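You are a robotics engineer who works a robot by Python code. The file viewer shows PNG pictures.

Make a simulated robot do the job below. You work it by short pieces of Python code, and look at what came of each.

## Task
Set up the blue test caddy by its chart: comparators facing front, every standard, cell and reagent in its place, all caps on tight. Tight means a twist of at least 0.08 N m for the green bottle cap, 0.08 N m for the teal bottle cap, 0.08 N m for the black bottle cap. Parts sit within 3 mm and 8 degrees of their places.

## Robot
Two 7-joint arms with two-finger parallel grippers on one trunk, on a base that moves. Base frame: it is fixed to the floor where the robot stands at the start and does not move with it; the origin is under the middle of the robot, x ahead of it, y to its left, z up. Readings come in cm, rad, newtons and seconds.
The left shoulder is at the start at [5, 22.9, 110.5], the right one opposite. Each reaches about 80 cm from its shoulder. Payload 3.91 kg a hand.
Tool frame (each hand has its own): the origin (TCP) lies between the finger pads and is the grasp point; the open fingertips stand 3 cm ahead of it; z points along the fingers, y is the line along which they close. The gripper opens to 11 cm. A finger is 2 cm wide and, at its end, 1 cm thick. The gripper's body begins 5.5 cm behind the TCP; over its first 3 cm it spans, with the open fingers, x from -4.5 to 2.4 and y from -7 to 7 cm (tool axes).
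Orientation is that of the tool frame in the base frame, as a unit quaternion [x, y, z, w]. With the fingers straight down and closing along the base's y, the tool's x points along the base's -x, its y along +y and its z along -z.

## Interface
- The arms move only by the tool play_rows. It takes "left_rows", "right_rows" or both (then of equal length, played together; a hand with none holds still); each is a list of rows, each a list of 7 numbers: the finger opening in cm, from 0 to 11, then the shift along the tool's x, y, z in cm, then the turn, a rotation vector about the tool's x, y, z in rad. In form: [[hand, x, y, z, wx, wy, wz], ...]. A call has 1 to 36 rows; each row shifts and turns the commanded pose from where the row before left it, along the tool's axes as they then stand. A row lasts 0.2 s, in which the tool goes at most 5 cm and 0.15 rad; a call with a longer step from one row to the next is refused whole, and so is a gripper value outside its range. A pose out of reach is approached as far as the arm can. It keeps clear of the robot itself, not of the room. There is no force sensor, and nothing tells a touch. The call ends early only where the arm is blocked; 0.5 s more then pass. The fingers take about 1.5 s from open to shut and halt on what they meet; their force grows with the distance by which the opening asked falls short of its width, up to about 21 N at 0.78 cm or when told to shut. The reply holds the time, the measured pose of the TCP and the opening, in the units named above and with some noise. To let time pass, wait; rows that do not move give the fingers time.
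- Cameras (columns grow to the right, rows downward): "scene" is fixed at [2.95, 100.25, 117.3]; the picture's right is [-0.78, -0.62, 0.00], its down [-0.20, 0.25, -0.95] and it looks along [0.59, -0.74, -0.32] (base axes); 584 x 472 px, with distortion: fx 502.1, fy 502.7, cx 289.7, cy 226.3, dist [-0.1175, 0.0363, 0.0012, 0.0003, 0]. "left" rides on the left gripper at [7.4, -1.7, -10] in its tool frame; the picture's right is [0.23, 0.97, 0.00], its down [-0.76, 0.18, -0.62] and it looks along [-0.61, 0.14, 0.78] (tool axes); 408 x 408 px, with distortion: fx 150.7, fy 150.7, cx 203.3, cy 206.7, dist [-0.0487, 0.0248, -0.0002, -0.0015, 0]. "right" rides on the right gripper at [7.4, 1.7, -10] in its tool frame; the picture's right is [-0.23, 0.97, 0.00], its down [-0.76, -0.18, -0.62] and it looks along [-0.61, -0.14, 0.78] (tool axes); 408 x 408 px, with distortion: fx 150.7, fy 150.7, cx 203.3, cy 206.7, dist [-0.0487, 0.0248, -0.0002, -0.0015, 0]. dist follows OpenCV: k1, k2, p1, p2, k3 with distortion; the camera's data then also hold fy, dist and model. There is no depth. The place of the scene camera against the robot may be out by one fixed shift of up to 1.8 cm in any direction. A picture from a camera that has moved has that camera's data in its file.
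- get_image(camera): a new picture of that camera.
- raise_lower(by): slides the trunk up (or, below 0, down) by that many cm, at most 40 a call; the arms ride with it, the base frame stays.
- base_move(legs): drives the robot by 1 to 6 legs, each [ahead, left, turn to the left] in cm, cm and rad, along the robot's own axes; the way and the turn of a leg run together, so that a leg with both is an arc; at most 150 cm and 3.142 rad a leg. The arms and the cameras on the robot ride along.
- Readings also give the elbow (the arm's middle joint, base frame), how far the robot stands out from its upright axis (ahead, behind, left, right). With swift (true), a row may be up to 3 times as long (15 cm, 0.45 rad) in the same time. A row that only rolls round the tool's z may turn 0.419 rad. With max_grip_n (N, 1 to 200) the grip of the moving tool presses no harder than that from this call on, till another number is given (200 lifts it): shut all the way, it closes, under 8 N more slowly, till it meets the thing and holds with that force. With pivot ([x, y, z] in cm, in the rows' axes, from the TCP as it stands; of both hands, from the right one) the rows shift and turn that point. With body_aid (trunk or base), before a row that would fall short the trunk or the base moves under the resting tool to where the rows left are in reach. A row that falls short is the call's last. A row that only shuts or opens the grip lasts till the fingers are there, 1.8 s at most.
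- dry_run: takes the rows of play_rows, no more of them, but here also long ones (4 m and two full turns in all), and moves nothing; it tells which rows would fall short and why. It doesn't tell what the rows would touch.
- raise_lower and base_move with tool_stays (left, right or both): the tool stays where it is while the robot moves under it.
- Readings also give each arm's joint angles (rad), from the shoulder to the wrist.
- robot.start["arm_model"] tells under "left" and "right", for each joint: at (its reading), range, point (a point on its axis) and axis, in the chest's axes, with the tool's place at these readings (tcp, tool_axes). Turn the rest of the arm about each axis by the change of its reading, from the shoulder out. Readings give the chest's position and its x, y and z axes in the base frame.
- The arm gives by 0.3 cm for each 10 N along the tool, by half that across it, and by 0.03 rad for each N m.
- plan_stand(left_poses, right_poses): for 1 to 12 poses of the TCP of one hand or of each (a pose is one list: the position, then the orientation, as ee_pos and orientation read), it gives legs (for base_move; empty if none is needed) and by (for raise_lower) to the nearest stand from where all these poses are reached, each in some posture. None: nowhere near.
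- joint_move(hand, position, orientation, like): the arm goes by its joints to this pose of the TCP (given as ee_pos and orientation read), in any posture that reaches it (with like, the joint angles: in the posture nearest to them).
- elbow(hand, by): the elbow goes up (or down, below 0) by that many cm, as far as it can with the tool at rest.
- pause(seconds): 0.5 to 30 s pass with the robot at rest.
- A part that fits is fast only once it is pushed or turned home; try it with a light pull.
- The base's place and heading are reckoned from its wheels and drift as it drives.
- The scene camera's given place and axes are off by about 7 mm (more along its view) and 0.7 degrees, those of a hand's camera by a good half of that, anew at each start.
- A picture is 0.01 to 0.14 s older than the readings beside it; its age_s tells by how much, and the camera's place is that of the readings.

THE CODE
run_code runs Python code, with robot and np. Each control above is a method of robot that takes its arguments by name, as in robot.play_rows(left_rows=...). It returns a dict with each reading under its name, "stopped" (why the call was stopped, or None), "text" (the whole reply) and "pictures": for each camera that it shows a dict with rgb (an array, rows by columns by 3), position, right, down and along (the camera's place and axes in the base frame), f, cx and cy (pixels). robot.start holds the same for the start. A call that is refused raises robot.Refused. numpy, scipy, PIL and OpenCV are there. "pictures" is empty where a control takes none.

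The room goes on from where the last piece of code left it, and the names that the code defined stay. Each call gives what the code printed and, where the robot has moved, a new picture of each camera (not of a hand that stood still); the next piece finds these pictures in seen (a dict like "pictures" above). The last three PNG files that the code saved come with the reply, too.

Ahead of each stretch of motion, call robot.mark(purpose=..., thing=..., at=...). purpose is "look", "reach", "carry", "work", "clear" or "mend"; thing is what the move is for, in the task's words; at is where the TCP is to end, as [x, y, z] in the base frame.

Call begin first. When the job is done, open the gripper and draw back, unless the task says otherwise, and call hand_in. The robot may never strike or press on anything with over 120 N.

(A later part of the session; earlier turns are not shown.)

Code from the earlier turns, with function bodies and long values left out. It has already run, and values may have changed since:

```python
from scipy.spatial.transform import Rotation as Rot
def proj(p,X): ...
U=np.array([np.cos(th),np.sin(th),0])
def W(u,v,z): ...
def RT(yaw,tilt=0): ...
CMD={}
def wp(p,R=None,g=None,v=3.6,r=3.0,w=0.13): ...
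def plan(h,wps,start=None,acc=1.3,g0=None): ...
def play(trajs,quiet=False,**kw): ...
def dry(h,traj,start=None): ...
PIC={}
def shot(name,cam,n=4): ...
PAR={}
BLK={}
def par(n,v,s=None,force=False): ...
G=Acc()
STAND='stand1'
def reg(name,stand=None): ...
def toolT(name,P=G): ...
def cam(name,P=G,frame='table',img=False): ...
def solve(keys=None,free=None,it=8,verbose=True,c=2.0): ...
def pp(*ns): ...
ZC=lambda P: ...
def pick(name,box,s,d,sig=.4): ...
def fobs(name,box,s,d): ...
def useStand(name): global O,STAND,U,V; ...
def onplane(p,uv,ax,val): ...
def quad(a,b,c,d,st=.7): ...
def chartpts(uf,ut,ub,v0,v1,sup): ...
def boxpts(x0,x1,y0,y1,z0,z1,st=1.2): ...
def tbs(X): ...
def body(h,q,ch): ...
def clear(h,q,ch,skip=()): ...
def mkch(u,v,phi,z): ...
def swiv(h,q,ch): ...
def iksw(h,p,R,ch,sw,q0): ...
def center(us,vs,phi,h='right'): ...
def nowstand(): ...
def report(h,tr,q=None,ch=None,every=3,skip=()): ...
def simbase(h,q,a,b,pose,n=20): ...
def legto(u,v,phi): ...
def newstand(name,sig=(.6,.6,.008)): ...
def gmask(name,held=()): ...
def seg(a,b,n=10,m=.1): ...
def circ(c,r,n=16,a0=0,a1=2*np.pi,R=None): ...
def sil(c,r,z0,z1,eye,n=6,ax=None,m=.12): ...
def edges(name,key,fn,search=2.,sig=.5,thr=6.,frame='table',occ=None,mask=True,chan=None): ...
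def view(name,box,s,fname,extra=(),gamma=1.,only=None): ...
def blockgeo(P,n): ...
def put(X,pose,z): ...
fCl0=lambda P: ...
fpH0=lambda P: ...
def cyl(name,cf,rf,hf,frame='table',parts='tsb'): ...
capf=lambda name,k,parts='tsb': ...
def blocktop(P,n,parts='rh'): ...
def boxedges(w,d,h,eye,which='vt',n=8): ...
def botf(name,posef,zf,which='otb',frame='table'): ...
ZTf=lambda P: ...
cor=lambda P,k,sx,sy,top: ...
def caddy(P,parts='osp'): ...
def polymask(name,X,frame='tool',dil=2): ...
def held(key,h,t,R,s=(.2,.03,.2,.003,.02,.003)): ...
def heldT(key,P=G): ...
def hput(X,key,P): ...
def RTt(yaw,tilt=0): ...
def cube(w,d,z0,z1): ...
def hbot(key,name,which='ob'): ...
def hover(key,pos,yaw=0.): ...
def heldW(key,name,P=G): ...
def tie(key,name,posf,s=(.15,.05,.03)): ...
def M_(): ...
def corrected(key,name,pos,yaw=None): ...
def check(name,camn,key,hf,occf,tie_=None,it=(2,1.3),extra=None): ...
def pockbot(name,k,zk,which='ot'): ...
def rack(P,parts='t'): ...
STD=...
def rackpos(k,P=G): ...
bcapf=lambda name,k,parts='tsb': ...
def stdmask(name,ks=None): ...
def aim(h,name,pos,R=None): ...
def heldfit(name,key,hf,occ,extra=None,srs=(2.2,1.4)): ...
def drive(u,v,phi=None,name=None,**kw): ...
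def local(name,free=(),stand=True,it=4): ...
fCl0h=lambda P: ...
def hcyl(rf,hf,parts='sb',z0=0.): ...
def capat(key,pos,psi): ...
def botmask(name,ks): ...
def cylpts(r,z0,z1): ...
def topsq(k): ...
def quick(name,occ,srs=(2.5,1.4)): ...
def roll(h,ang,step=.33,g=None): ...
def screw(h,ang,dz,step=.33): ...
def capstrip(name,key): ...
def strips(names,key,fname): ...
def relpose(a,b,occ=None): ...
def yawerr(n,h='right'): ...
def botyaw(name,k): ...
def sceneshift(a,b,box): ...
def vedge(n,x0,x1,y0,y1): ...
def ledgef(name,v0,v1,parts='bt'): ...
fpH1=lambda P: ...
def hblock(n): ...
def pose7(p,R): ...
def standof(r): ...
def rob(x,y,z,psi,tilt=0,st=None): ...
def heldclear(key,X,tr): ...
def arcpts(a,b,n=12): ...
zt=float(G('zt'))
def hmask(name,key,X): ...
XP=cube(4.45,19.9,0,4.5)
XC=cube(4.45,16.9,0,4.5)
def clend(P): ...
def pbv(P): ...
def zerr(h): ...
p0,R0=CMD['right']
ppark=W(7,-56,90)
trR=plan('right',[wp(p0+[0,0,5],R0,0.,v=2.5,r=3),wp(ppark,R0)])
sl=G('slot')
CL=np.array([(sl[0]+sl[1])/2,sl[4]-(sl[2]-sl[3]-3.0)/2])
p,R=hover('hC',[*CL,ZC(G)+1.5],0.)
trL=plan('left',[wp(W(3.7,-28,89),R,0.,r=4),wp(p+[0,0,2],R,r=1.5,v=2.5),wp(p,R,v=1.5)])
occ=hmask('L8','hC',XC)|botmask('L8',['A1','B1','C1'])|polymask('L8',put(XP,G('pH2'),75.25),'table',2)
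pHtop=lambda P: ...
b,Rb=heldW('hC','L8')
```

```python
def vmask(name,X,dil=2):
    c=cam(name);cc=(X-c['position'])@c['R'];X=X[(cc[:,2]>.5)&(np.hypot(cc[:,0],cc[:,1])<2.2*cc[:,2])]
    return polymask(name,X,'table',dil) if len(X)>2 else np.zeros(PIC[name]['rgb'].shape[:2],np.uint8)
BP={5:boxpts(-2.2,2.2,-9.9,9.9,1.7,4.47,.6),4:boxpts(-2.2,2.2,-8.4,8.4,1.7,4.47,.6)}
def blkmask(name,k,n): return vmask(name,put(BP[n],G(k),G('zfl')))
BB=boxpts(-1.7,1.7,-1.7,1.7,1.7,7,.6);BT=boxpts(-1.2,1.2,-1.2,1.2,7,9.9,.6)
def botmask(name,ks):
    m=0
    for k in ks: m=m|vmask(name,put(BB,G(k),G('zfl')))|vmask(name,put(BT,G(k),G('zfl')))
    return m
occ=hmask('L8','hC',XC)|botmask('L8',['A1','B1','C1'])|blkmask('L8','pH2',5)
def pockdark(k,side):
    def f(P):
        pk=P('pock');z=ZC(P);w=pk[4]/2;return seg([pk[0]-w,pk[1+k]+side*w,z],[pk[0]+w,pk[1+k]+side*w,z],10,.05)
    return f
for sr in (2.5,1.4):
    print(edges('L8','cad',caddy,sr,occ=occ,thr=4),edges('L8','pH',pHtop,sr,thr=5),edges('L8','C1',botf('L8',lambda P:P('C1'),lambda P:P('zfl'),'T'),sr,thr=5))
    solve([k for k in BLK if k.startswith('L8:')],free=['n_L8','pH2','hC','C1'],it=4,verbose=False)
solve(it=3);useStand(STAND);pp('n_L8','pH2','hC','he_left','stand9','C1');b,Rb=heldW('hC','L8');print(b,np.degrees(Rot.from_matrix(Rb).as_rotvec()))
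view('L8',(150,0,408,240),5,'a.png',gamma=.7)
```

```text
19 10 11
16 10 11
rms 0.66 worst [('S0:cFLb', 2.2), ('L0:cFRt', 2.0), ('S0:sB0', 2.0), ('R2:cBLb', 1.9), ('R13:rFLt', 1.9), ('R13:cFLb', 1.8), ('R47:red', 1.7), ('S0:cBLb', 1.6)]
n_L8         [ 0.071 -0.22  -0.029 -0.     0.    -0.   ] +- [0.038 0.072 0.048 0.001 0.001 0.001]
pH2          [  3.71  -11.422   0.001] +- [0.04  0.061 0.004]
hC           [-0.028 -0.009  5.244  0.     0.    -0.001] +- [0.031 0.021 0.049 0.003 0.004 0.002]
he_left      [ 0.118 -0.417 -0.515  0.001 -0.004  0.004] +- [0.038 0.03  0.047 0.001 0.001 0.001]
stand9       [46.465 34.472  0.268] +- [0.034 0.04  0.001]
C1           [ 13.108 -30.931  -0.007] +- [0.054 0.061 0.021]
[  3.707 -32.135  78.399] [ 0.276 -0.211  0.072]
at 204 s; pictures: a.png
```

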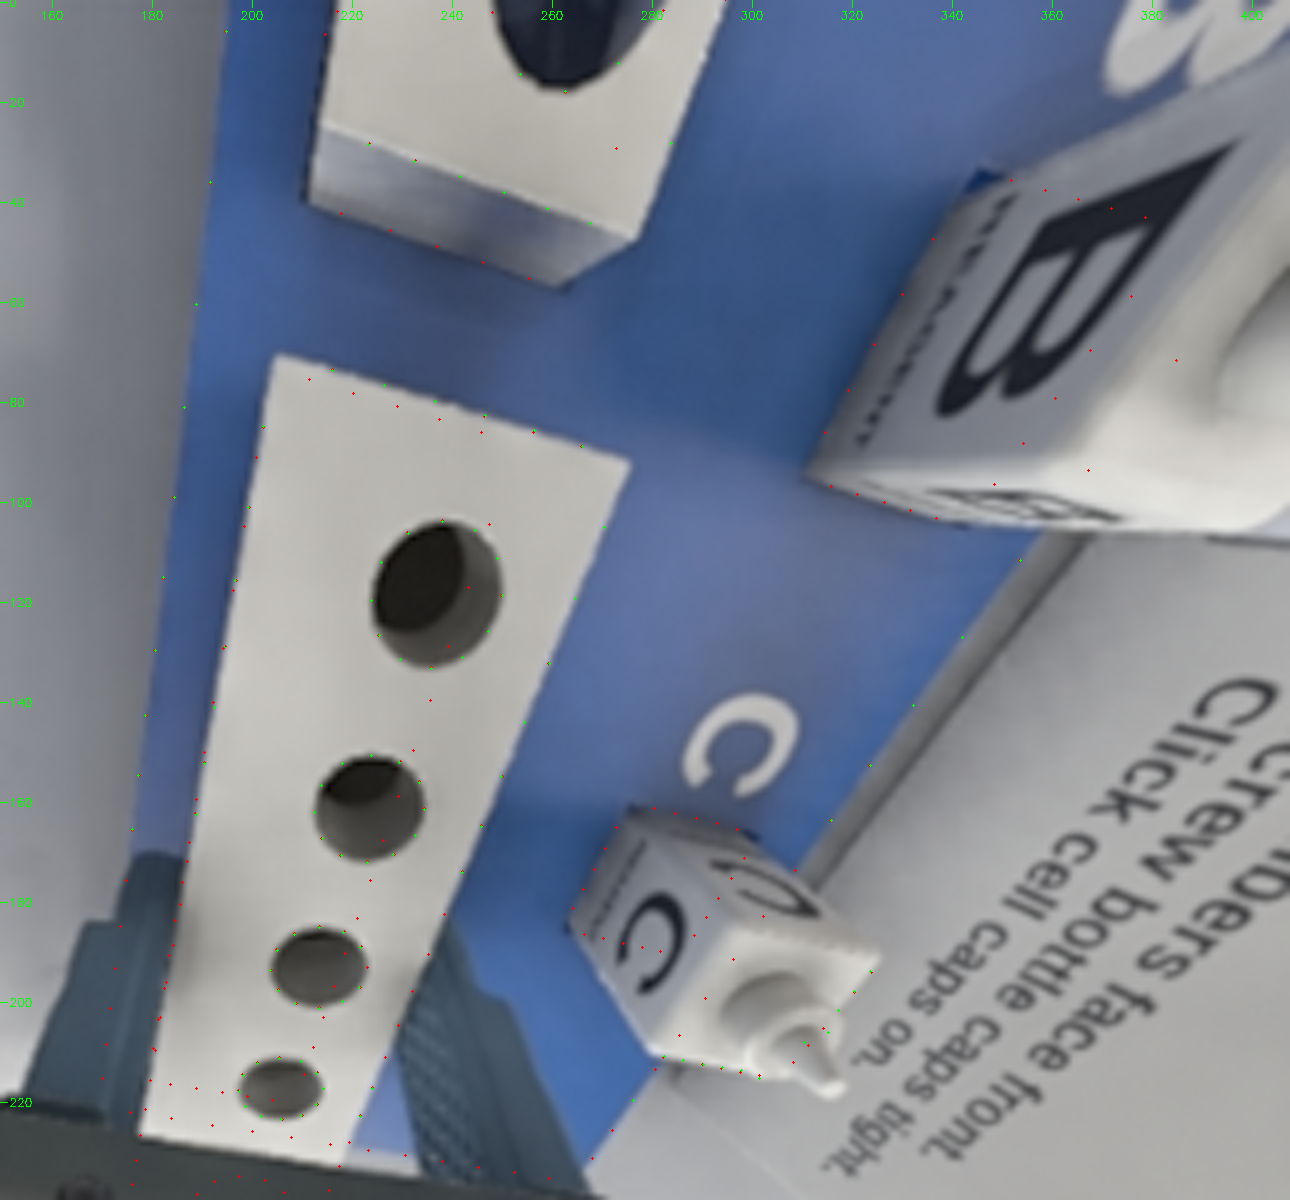

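```python
p1,R1=corrected('hC','L8',[*CL,ZC(G)+.5],0.);p2=p1-[0,0,1.0]
play({'left':plan('left',[wp(p1,R1,v=.6,r=.2),wp(p2,R1,v=.5)])})
if zerr('left')<.22:
    p3=p1-[0,0,ZC(G)+.5-75.25+.12]
    play({'left':plan('left',[wp(p3,R1,v=.6)])+[(p3,R1,0.)]*2})
shot('L9','left');reg('L9');PAR['n_L9']['s'][:3]=.15;PAR['n_L9']['m'][:3]=PAR['n_L9']['v'][:3]=G('n_L8')[:3]
occ=hmask('L9','hC',XC)|botmask('L9',['A1','B1','C1'])|blkmask('L9','pH2',5)
for sr in (2.5,1.4):
    print(edges('L9','cad',caddy,sr,occ=occ,thr=4),edges('L9','pH',pHtop,sr,thr=5),edges('L9','C1',botf('L9',lambda P:P('C1'),lambda P:P('zfl'),'T'),sr,thr=5),edges('L9','hC',hblock(4)('hC','L9'),1.4,frame='tool',thr=5))
    solve([k for k in BLK if k.startswith('L9:')],free=['n_L9'],it=4,verbose=False)
b,Rb=heldW('hC','L9');print(b,np.degrees(Rot.from_matrix(Rb).as_rotvec()),np.sqrt(np.mean(BLK['L9:hC'](G)**2)));pp('n_L9')
view('L9',(150,0,408,240),5,'a.png',gamma=.7)
```

```text
left t=204.7 tcp [  3.716 -31.714  82.336] yaw/tilt/roll [-90.1  -0.1  -0.6] gap 4.4 | err [0.015 0.02  0.598] [4. 7. 2.] | elbow [  8.  -3. 109.] q [1.525, -0.358, -1.847, 1.412, 1.581, -1.306, 0.195] chest z 111.0
17 10 10 69
15 10 10 69
[  3.622 -31.959  77.055] [0.108 0.545 0.078] 0.28997898725967614
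n_L9         [-0.026 -0.221 -0.037 -0.     0.     0.   ] +- [0.014 0.008 0.019 0.001 0.001 0.001]
at 205 s; pictures: scene, left, a.png
```

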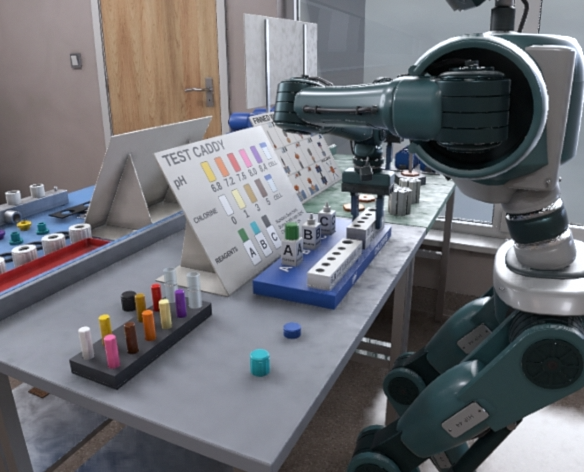

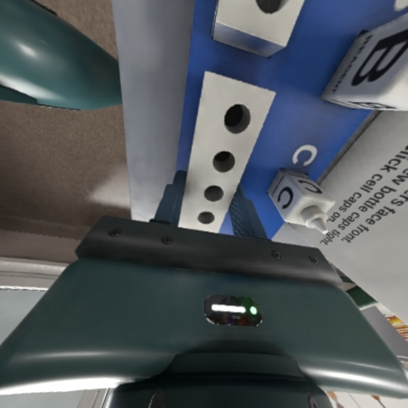

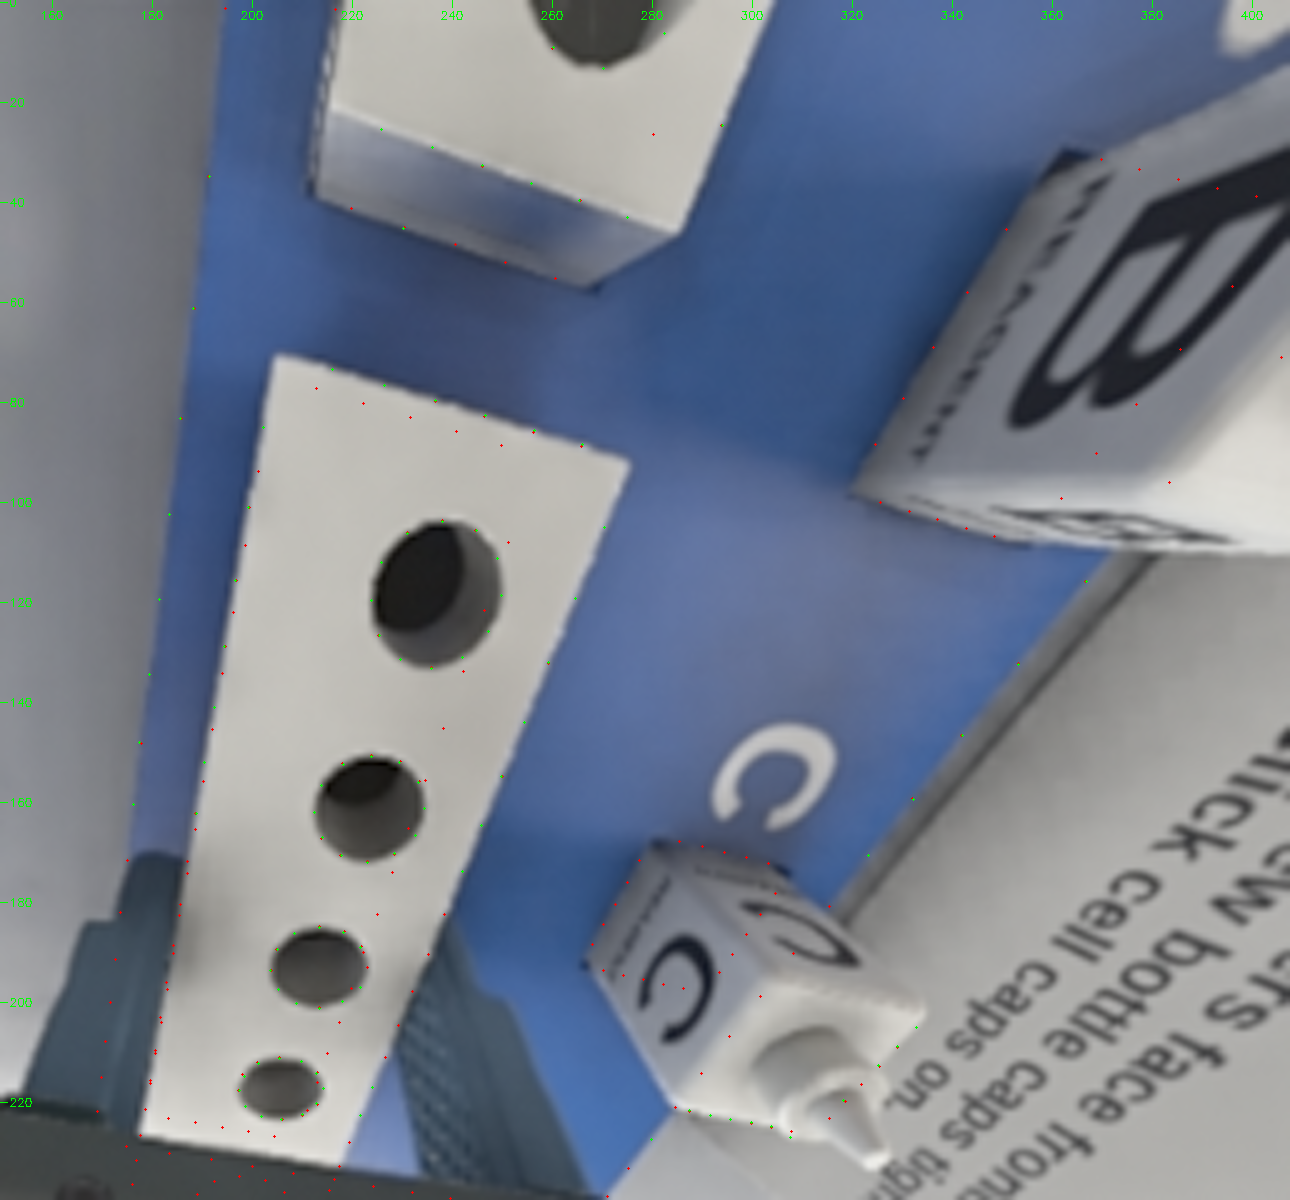

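```python
robot.mark(purpose='mend',thing='chlorine comparator',at=[float(x) for x in p1-[0,0,2.2]])
pa=p1-[0,0,.32];pb=pa+.11*U;pc=pb-[0,0,.6]
play({'left':[(pa,R1,0.),(pb,R1,0.),(pb-[0,0,.3],R1,0.),(pc,R1,0.)]})
if zerr('left')<.22:
    robot.mark(purpose='carry',thing='chlorine comparator',at=[float(x) for x in p1-[0,0,2.2]])
    p3=p1+.11*U-[0,0,ZC(G)+.5-75.25+.12]
    play({'left':plan('left',[wp(p3,R1,v=.6)])+[(p3,R1,0.)]*2})
def fitL(n,prev):
    shot(n,'left');reg(n);PAR['n_'+n]['s'][:3]=.15;PAR['n_'+n]['m'][:3]=PAR['n_'+n]['v'][:3]=G('n_'+prev)[:3]
    occ=hmask(n,'hC',XC)|botmask(n,['A1','B1','C1'])|blkmask(n,'pH2',5)
    for sr in (2.5,1.4):
        print(edges(n,'cad',caddy,sr,occ=occ,thr=4),edges(n,'pH',pHtop,sr,thr=5),edges(n,'C1',botf(n,lambda P:P('C1'),lambda P:P('zfl'),'T'),sr,thr=5),edges(n,'hC',hblock(4)('hC',n),1.4,frame='tool',thr=5))
        solve([k for k in BLK if k.startswith(n+':')],free=['n_'+n],it=4,verbose=False)
    b,Rb=heldW('hC',n);print(b,np.degrees(Rot.from_matrix(Rb).as_rotvec()),np.sqrt(np.mean(BLK[n+':hC'](G)**2)));pp('n_'+n)
    view(n,(150,0,408,240),5,'a.png',gamma=.7)
fitL('L10','L9')
```

```text
left t=205.9 tcp [  3.717 -31.768  81.789] yaw/tilt/roll [-90.1   0.   -0.4] gap 4.4 | err [-0.093 -0.034 -0.029] [4. 3. 2.] | elbow [  8.  -3. 109.] q [1.517, -0.358, -1.855, 1.412, 1.569, -1.299, 0.199] chest z 110.87
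left t=207.0 tcp [  3.767 -31.733  80.547] yaw/tilt/roll [-90.1  -0.1  -0.2] gap 4.4 | err [-0.044  0.001  0.123] [ 6. -0.  2.] | elbow [  8.  -3. 108.] q [1.492, -0.363, -1.878, 1.398, 1.548, -1.283, 0.197] chest z 110.88
17 7 11 69
18 7 10 69
[  3.749 -31.927  75.279] [0.101 0.122 0.055] 0.2743045116118818
n_L10        [ 0.011 -0.17  -0.024 -0.     0.    -0.   ] +- [0.013 0.007 0.017 0.001 0.001 0.001]
at 207 s; pictures: scene, left, a.png
```

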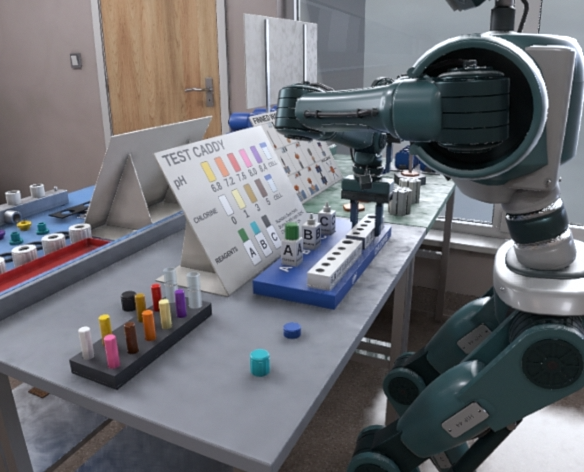

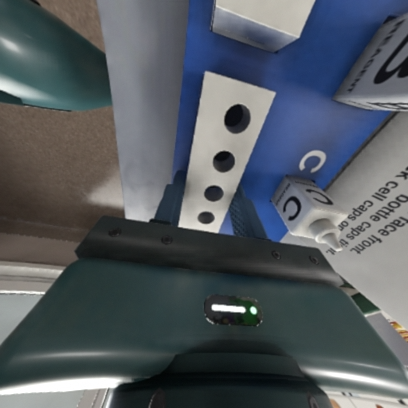

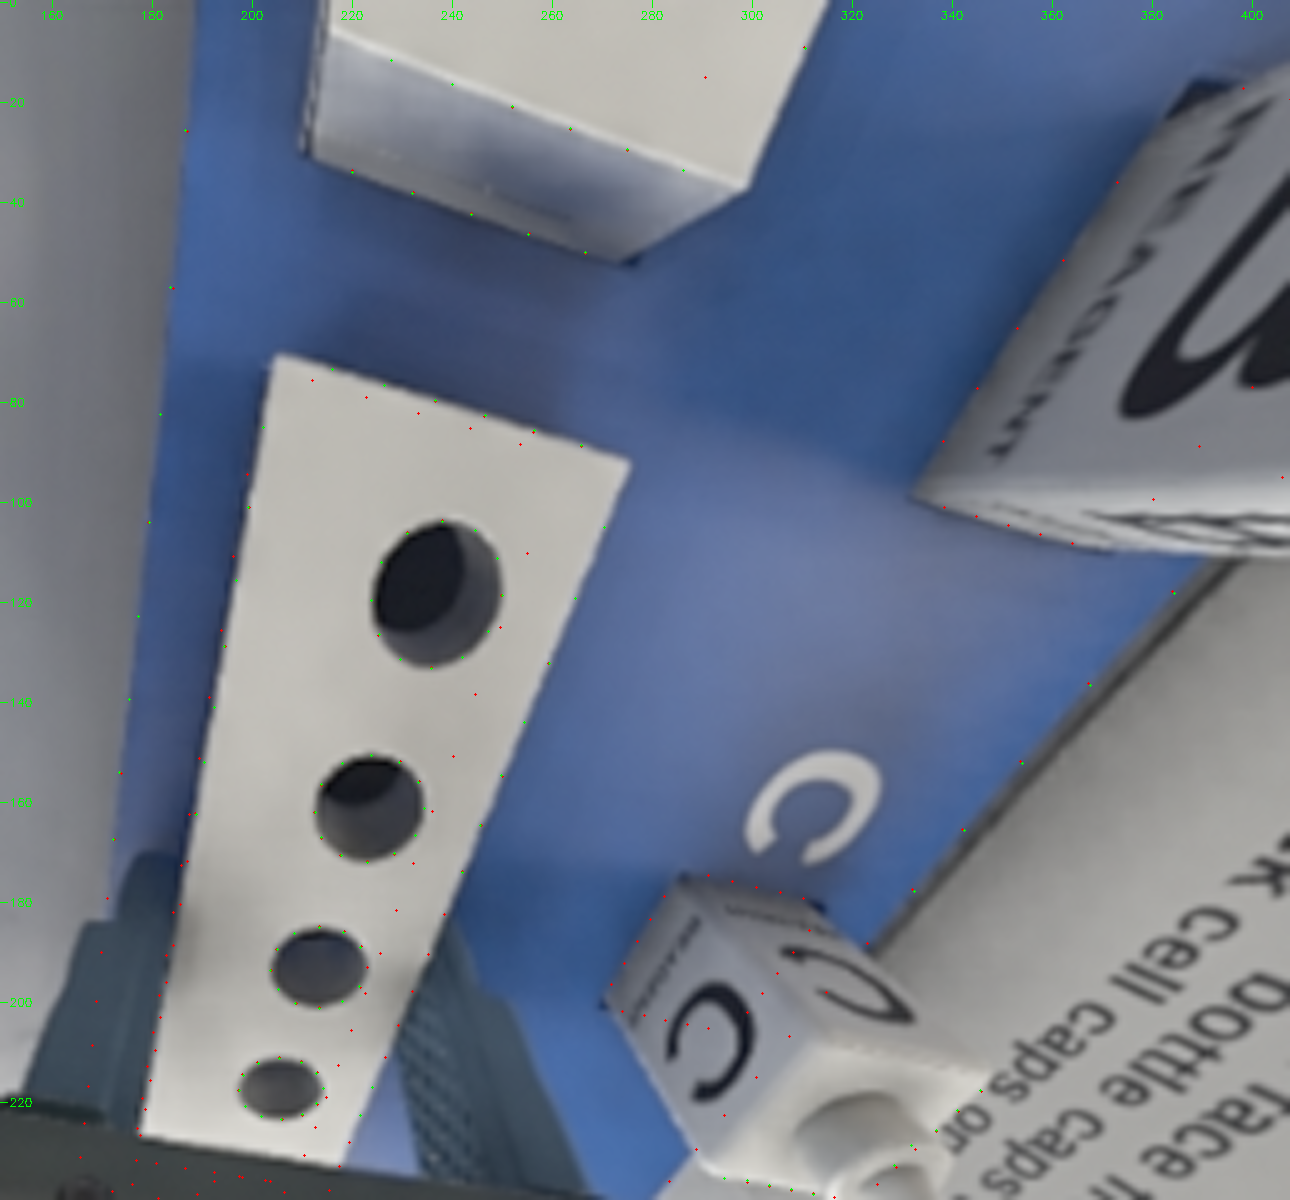

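```python
par('Cl2',[3.73,-31.93,0.],[.06,.06,.004]);solve(it=3);useStand(STAND)
p0,R0=CMD['left'];pr=p0+[0,0,.1];c=rackpos('cellF');RL=RT(-90)
pa=W(c[0],c[1],86.3)
tr=plan('left',[wp(pr+[0,0,7],R0,6.2,v=3,r=3.5),wp(W(6,-5,89),RL,3.8,r=8,v=4.2),wp(W(c[0]-1.5,c[1]-1,89),RL,r=2,v=4.2),wp(pa,RL,v=2)],start=(pr,R0),g0=6.2)
report('left',tr)
robot.mark(purpose='clear',thing='chlorine comparator',at=[float(x) for x in pr+[0,0,7]])
play({'left':[(pr,R0,0.),(pr,R0,6.2)]+tr[:3]},quiet=True)
robot.mark(purpose='reach',thing='cell',at=[float(x) for x in W(c[0],c[1],82.)])
play({'left':tr[3:]+[tr[-1]]*2})
shot('L11','left');reg('L11');PAR['n_L11']['s'][:3]=.12
X=np.concatenate([circ([*rackpos(k),82.2 if 'cell' in k else 80.8],1.0 if 'cell' in k else .75,12) for k in STD])
view('L11',(100,0,408,260),4,'a.png',extra=[(rack(G),'table'),(X,'table'),(capf('L11','black0')(G),'table')])
```

```text
rms 0.66 worst [('S0:cFLb', 2.2), ('L0:cFRt', 2.1), ('S0:sB0', 2.0), ('R2:cBLb', 1.9), ('R13:rFLt', 1.8), ('R13:cFLb', 1.8), ('R47:red', 1.7), ('S0:cBLb', 1.6)]
  2 [  3.8 -31.5  85.7] [ 1.584 -0.329 -1.778  1.462  1.612 -1.356  0.205] 0.0 (16.6, 'grip/chart') [  8.  -2. 111.]
  5 [  4.7 -21.2  88.1] [ 1.66   0.003 -1.764  1.848  1.608 -1.358  0.254] 0.0 (17.1, 'grip/chart') [ 10.   8. 113.]
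  8 [ 5.9 -9.1 88.8] [ 1.709  0.406 -1.812  2.146  1.578 -1.345  0.147] 0.0 (16.4, 'grip/chart') [  8.  20. 114.]
  11 [11.6  1.5 89. ] [ 1.741  0.758 -1.865  2.119  1.585 -1.356 -0.235] 0.0 (11.7, 'grip/chart') [  3.  30. 114.]
  14 [18.8 10.  89. ] [ 1.74   0.895 -1.881  1.862  1.623 -1.372 -0.631] 0.0 (5.9, 'grip/chart') [ -0.  33. 114.]
  17 [21.3 12.1 86.3] [ 1.684  0.882 -1.9    1.739  1.603 -1.321 -0.735] 0.0 (5.0, 'grip/chart') [  0.  32. 113.]
  min clearance (5.0, 'grip/chart') max err 0.0
left t=212.1 tcp [21.334 12.097 86.266] yaw/tilt/roll [-90.1   0.    0.1] gap 3.76 | err [ 0.047 -0.01  -0.034] [ 0. -2. -2.] | elbow [ -0.  32. 113.] q [1.695, 0.881, -1.909, 1.74, 1.607, -1.319, -0.737] chest z 110.61
at 212 s; pictures: scene, left, a.png
```

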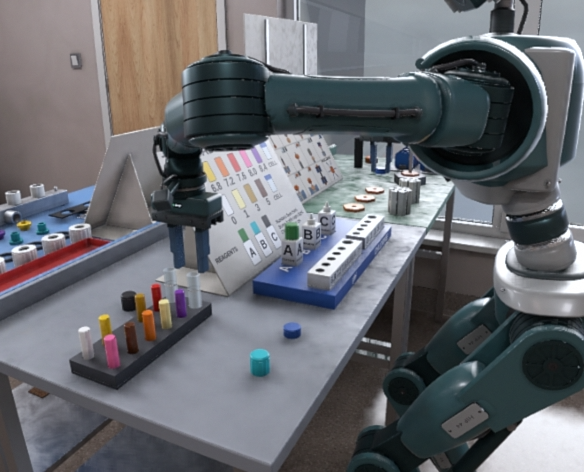

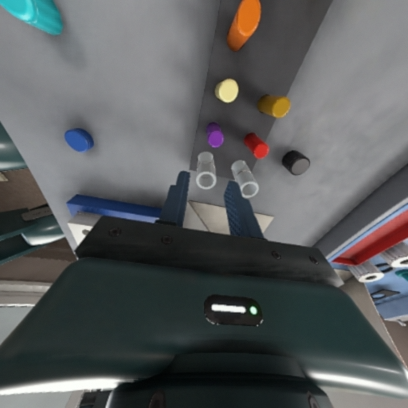

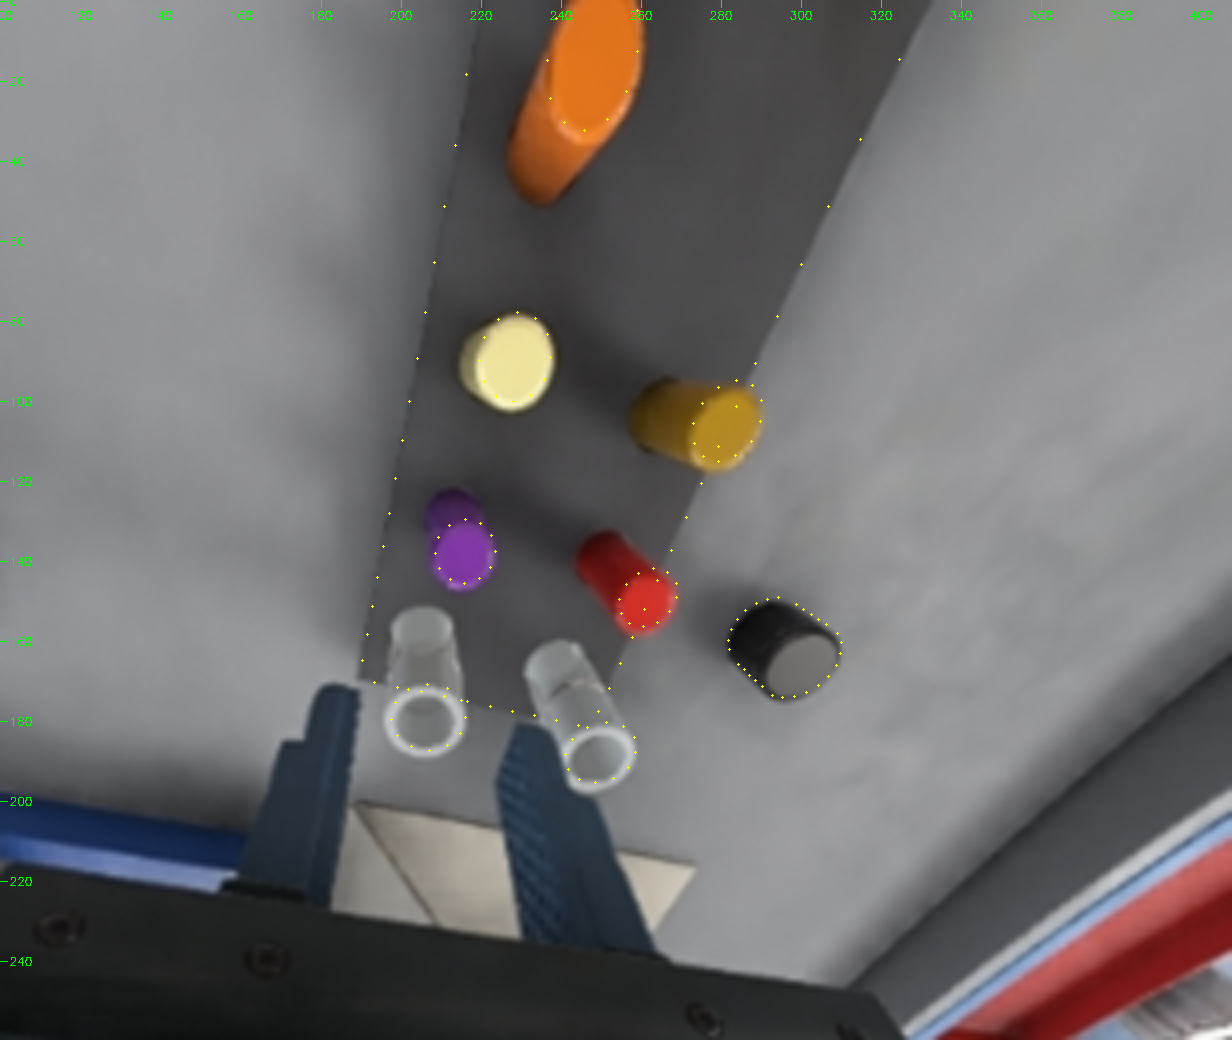

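```python
par('std',[.76,6.72],[.1,.5]);par('cell',[1.03,8.1],[.1,.5])
for k in STD: par('p_'+k,rackpos(k),[.12,.12])
typ=lambda k:'cell' if 'cell' in k else 'std'
def tubef(name,k,parts='ts'):
    return cyl(name,lambda P:[*P('p_'+k),P('zt')+2.4],lambda P:P(typ(k))[0],lambda P:P(typ(k))[1]-2.4,parts=parts)
def tubemask(name,ks,dil=2):
    m=np.zeros(PIC[name]['rgb'].shape[:2],np.uint8)
    for k in ks:
        r,h=G(typ(k));m|=vmask(name,cylpts(r,2.3,h)+[*G('p_'+k),zt],dil)
    return m
INRACK=list(STD)
def fitrack(n,sr,ks=None,occ=0,thr=5,sig=.5):
    ks=ks or INRACK;c=0
    for k in ks: c+=edges(n,'t_'+k,tubef(n,k,'tsn' if n=='L11' and k=='cellF' else 'ts'),sr,occ=tubemask(n,[j for j in ks if j!=k])|occ,thr=thr,sig=sig)
    return c,edges(n,'rack',rack,sr,occ=tubemask(n,ks)|occ,thr=thr)
for n in PIC:
    if 'stand' not in PIC[n] or PIC[n]['cam']=='scene': continue
    c=cam(n);X=np.array([23.7,18,79.]);cc=(X-c['position'])@c['R']
    if cc[2]>0 and np.hypot(cc[0],cc[1])<1.4*cc[2] and np.linalg.norm(cc)<42:
        uv=proj(c,X).ravel();m=gmask(n)
        if 0<uv[0]<408 and 0<uv[1]<408 and not m[int(uv[1]),int(uv[0])]: print(n,uv.round(0),c['position'].round(0),round(np.linalg.norm(cc)),[k for k in BLK if k.startswith(n+':')])
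```

```text
R2 [ 88. 116.] [ 42.  29. 104.] 33 ['R2:purple', 'R2:red', 'R2:cellF', 'R2:cellR', 'R2:cFLt', 'R2:cFLb', 'R2:cBLt', 'R2:cBLb', 'R2:chBL', 'R2:pA', 'R2:clh0', 'R2:clh1', 'R2:clh2', 'R2:clh3', 'R2:clh4', 'R2:green', 'R2:rBRt', 'R2:sF0', 'R2:clNF', 'R2:clNR', 'R2:clFF', 'R2:clFR', 'R2:orange', 'R2:pale', 'R2:amber', 'R2:black', 'R2:blue1', 'R2:f1-1', 'R2:f-1-1', 'R2:f11', 'R2:f-11', 'R2:sup2', 'R2:sup1', 'R2:Cl0', 'R2:B0', 'R2:Ac1', 'R2:Ac2', 'R2:Ac3', 'R2:cad', 'R2:rack', 'R2:black0', 'R2:blue10', 'R2:ledge']
R13 [289. 201.] [ 7. 27. 97.] 26 ['R13:orange', 'R13:pale', 'R13:amber', 'R13:rFLt', 'R13:rFLb', 'R13:cFLb', 'R13:A0', 'R13:rack', 'R13:teal0', 'R13:blue10']
R18 [ 15. 159.] [50. 20. 99.] 33 ['R18:Cl0', 'R18:rack', 'R18:black0']
R21 [326.  80.] [ 10.  19. 100.] 25 ['R21:rack', 'R21:teal0', 'R21:blue10', 'R21:hG']
R36 [ 40. 236.] [ 19. -16.  96.] 38 ['R36:cad']
R47 [114. 166.] [ 18.  37. 105.] 33 ['R47:purple', 'R47:pale', 'R47:orange', 'R47:red', 'R47:amber', 'R47:cellF', 'R47:cellR', 'R47:clh4', 'R47:chBL', 'R47:rack', 'R47:Cl0', 'R47:black0']
R48 [115. 166.] [ 18.  37. 105.] 33 []
L7 [304. 144.] [  5.  21. 105.] 32 ['L7:rack', 'L7:teal', 'L7:blue', 'L7:hC']
L11 [242. 120.] [19. 20. 97.] 18 []
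at 212 s; pictures: none, as the robot has not moved
```

```python
PAR['n_L11']['v'][1]=.1
OC={'L11':0,'L7':hmask('L7','hC',XC),'R47':0,'R13':0,'R2':0,'R21':0}
OC['R13']=vmask('R13',put(boxpts(-1.7,1.7,-1.7,1.7,0,9.4,.6),G('A0'),zt))
for sr in (2.5,1.4):
    for n in OC: print(n,fitrack(n,sr if n=='L11' else min(sr,2),occ=OC[n],sig=.5 if n=='L11' else .7),end=' ')
    edges('L11','black',capf('L11','black0'),sr);edges('L11','blue',bcapf('L11','blue10'),sr);edges('L11','cad',caddy,sr,thr=6,occ=blkmask('L11','pH2',5))
    solve(it=3)
useStand(STAND);pp('std','cell','n_L11','he_left')
for k in STD: print(k,G('p_'+k),G('p_'+k)-rackpos(k),PAR['p_'+k]['sd'])
view('L11',(170,60,330,220),7,'a.png')
```

```text
L11 (134, 27) L7 (177, 35) R47 (135, 29) R13 (114, 33) R2 (134, 24) R21 (112, 22) rms 0.69 worst [('S0:cFLb', 2.2), ('L11:t_cellF', 2.2), ('L0:cFRt', 2.1), ('R13:rFLt', 2.0), ('S0:sB0', 2.0), ('R13:cFLb', 1.9), ('R2:cBLb', 1.9), ('R47:red', 1.7)]
L11 (132, 26) L7 (171, 34) R47 (133, 30) R13 (111, 32) R2 (130, 25) R21 (111, 21) rms 0.66 worst [('S0:cFLb', 2.2), ('R13:rFLt', 2.1), ('L0:cFRt', 2.0), ('S0:sB0', 2.0), ('R13:cFLb', 1.9), ('R2:cBLb', 1.9), ('R47:red', 1.7), ('S0:cBLb', 1.6)]
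std          [0.787 6.735] +- [0.003 0.022]
cell         [1.097 8.124] +- [0.008 0.032]
n_L11        [ 0.05   0.089 -0.037 -0.001  0.001  0.002] +- [0.037 0.038 0.033 0.001 0.001 0.001]
he_left      [ 0.145 -0.432 -0.525  0.    -0.004  0.002] +- [0.034 0.026 0.044 0.001 0.001 0.001]
purple [21.274 16.09 ] [-0.003 -0.004] [0.026 0.023]
pale [21.311 20.081] [ 0.034 -0.013] [0.025 0.021]
orange [21.334 24.072] [ 0.057 -0.022] [0.026 0.022]
brown [21.263 28.088] [-0.013 -0.006] [0.033 0.025]
pink [21.349 32.102] [0.072 0.007] [0.046 0.033]
red [26.246 16.052] [-0.031 -0.042] [0.029 0.023]
amber [26.271 20.043] [-0.006 -0.051] [0.029 0.022]
yellow [26.346 28.044] [ 0.069 -0.05 ] [0.036 0.025]
white [26.389 32.088] [ 0.113 -0.007] [0.051 0.033]
cellF [21.254 12.064] [-0.023 -0.031] [0.025 0.026]
cellR [26.221 12.088] [-0.056 -0.006] [0.03  0.027]
at 212 s; pictures: a.png
```

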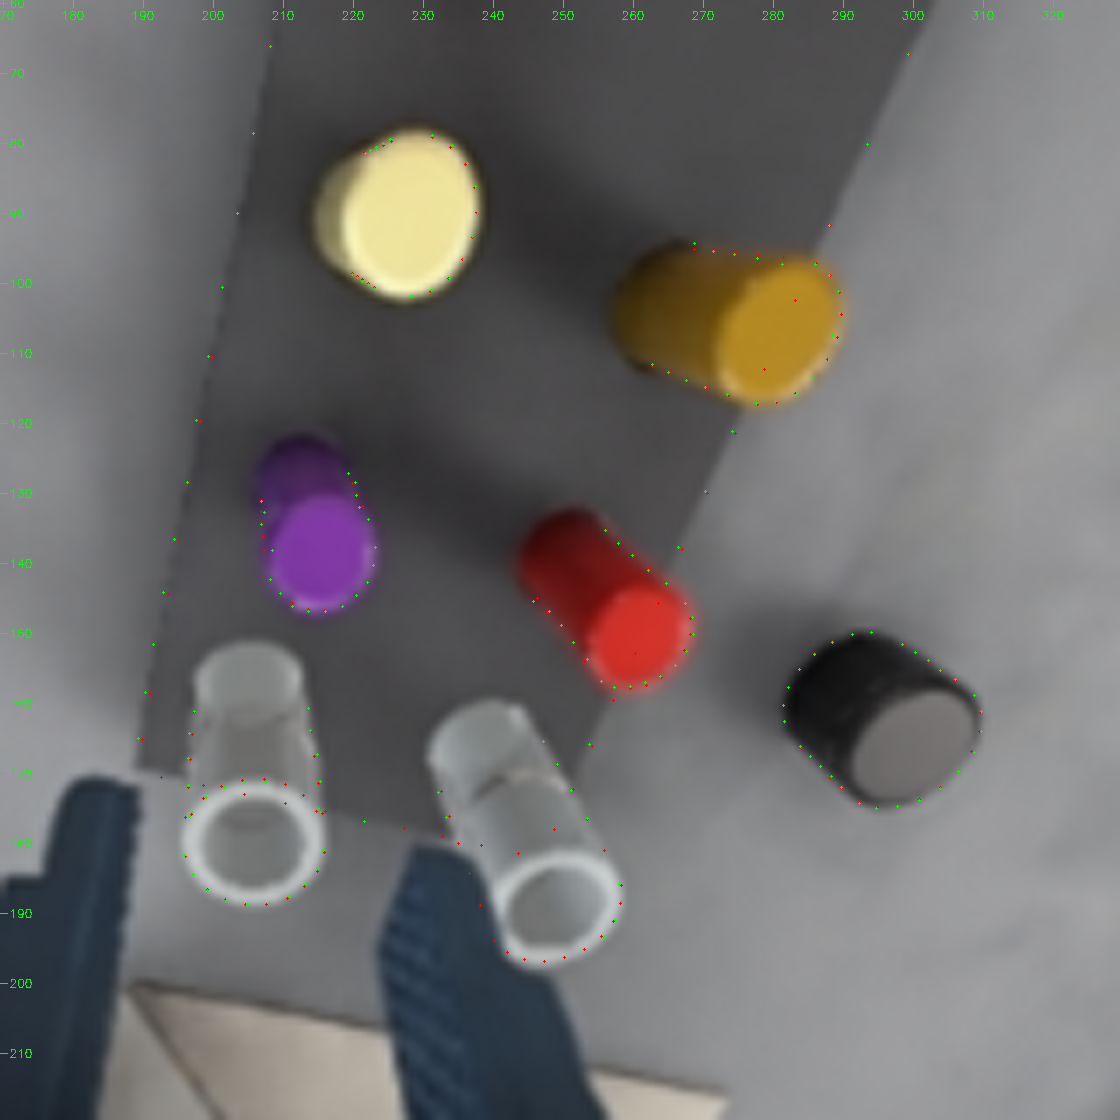

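```python
c=G('p_cellF');pg=aim('left','L11',[c[0],c[1],zt+8.12-.8])
tr=plan('left',[wp(pg,RL,3.6,v=1.6)])
play({'left':tr+[(pg,RL,0.),(pg,RL,0.)]},max_grip_n=12)
shot('L12','left');reg('L12');PAR['n_L12']['s'][:3]=.12
for sr in (2.5,1.4):
    print(fitrack('L12',sr));edges('L12','black',capf('L12','black0'),sr);edges('L12','blue',bcapf('L12','blue10'),sr);BLK.pop('L12:t_cellF',None)
    solve([k for k in BLK if k.startswith('L12:')],free=['n_L12'],it=4,verbose=False)
pp('n_L12');tt,Rt=toolT('L12');print(tt,Rt.T@(np.r_[c,zt]-tt))
view('L12',(160,100,300,240),8,'a.png',extra=[(tubef('L12','cellF','tsn')(G),'table')])
```

```text
left t=214.7 tcp [21.212 11.984 81.397] yaw/tilt/roll [-90.1  -0.    0.1] gap 2.16 | err [ 0.056 -0.    -0.075] [ 1. -2. -1.] | elbow [  1.  32. 111.] q [1.613, 0.853, -1.958, 1.709, 1.546, -1.215, -0.721] chest z 110.76
(102, 20)
(103, 20)
n_L12        [-0.03  -0.042  0.01  -0.     0.001  0.001] +- [0.007 0.005 0.011 0.001 0.001 0.   ]
[21.182 11.942 81.407] [0.118 0.059 7.327]
at 215 s; pictures: scene, left, a.png
```

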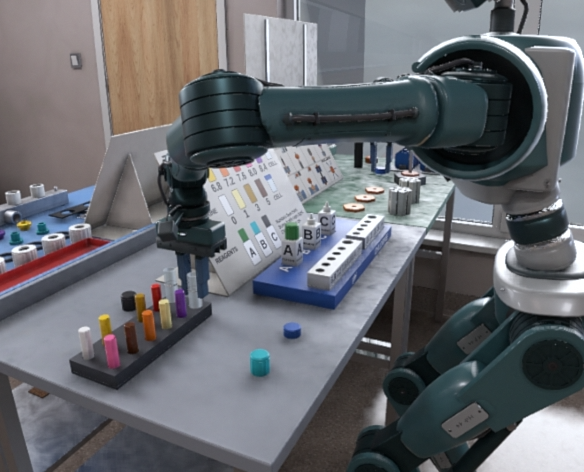

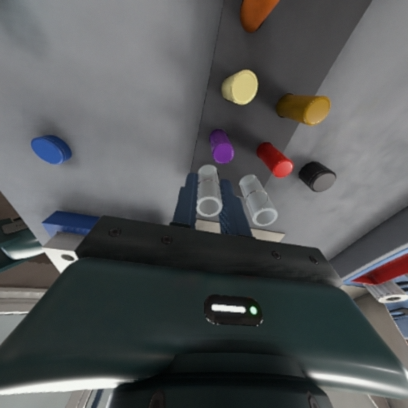

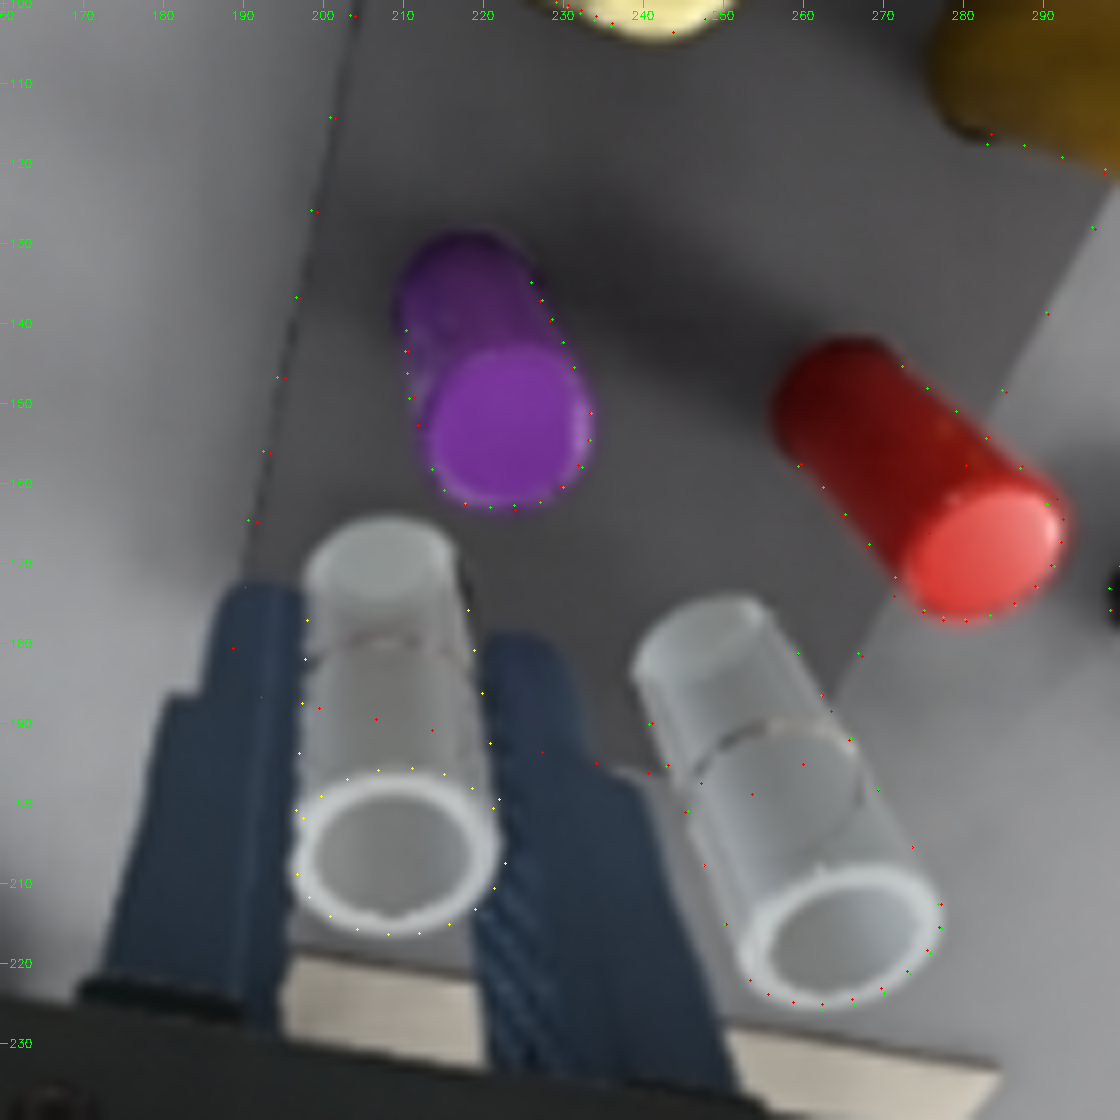

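```python
par('Lcell',[7.8],[.4]);par('Lstd',[6.4],[.4])
RH=np.diag([1.,-1,-1])
def htube(key,name,ty,parts='tsb'):
    def f(P):
        t,R=heldT(key,P);e=R.T@(cam(name,P,'tool')['position']-t);a=np.arctan2(e[1],e[0]);r=P(ty)[0];L=float(np.ravel(P('L'+ty))[0]);o=[]
        if 't' in parts: o.append(circ([0,0,0],r,10,a+np.pi-1.,a+np.pi+1.))
        if 'n' in parts: o.append(circ([0,0,0],r,8,a-1.,a+1.))
        if 's' in parts: o.append(sil([0,0,0],r,-L,-4.4,e,5))
        if 'b' in parts: o.append(circ([0,0,-L],r,10,a-1.1,a+1.1))
        return hput(np.concatenate(o),key,P)
    return f
def tubebase(key,name,ty):
    b,Rb=heldW(key,name);return b-Rb[:,2]*float(np.ravel(G('L'+ty))[0]),Rb
def holepos(blk,i):
    n=5 if blk=='pH2' else 4;Wd,H,L,ys,rs=blockgeo(G,n);return put(np.array([float(np.ravel(G('hoff'))[0]),ys[i],H]),G(blk),float(np.ravel(G('zfl'))[0]))
Cltop=lambda P:put(blocktop(P,4),P('Cl2'),P('zfl'))
held('h1','left',[.1,0,-.8],RH,s=(.12,.02,.04,.004,.006,.001))
for sr in (2,1.3):
    print(edges('L12','h1',htube('h1','L12','cell','tn'),sr,frame='tool',mask=False));solve(['L12:h1'],free=['h1'],it=3,verbose=False)
pp('h1')
H=holepos('Cl2',4);print(H)
t,_=heldT('h1');OFF=np.array([0.,.18,0.])
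ph=W(*(H+[0,-t[0],.8+7.8+t[2]]+OFF));p0=CMD['left'][0]
tr=plan('left',[wp(p0+[0,0,5],RL,0.,v=1.8,r=2),wp(W(7,2,90.5),RL,r=8,v=4.),wp(W(4.3,-34,90),RL,r=3,v=4.),wp(ph+[0,0,1],RL,r=1,v=2.),wp(ph,RL,v=1.2)])
report('left',tr,every=4)
robot.mark(purpose='carry',thing='cell',at=[float(x) for x in ph-[0,0,3.2]])
play({'left':tr+[tr[-1]]*2})
shot('L13','left');reg('L13');PAR['n_L13']['s'][:3]=.15;PAR['n_L13']['v'][:3]=[0,-.2,0]
view('L13',(140,40,300,230),6,'a.png',extra=[(htube('h1','L13','cell','tnsb')(G),'tool'),(Cltop(G),'table'),(caddy(G,'o'),'table')])
```

```text
18
18
h1           [ 0.065 -0.006 -0.784  0.     0.002 -0.   ] +- [0.031 0.015 0.035 0.004 0.006 0.001]
[  4.138 -38.355  79.712]
  3 [19.7 11.  86.9] [ 1.719  0.892 -1.92   1.82   1.605 -1.323 -0.668] 0.0 (5.0, 'grip/chart') [  0.  33. 113.]
  7 [ 8.5  1.2 90. ] [ 1.788  0.777 -1.872  2.237  1.602 -1.36  -0.143] 0.0 (14.8, 'grip/chart') [  2.  30. 115.]
  11 [  5.8 -14.3  90.3] [ 1.747  0.229 -1.776  2.033  1.654 -1.348  0.2  ] 0.0 (17.3, 'grip/chart') [ 10.  15. 116.]
  15 [  4.6 -30.2  90.1] [ 1.699 -0.28  -1.725  1.52   1.705 -1.39   0.202] 0.0 (18.2, 'grip/chart') [  9.  -1. 114.]
  19 [  4.1 -38.2  88.2] [ 1.573 -0.401 -1.698  1.152  1.625 -1.454  0.11 ] 0.387 (12.1, 'grip/chart') [  7.  -4. 111.]
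  20 [  4.1 -38.2  87.5] [ 1.533 -0.401 -1.687  1.148  1.581 -1.469  0.11 ] 0.388 (11.7, 'grip/chart') [  7.  -4. 109.]
  min clearance (4.5, 'grip/chart') max err 0.388
left t=218.9 tcp [  4.403 -34.506  89.688] yaw/tilt/roll [-89.8  -0.    0. ] gap 2.16 | err [0.264 3.734 2.16 ] [ 0. -0.  3.] | elbow [  7.  -5. 108.] q [1.456, -0.41, -1.541, 1.319, 1.449, -1.618, 0.152] chest z 110.62
at 219 s; pictures: scene, left, a.png
```

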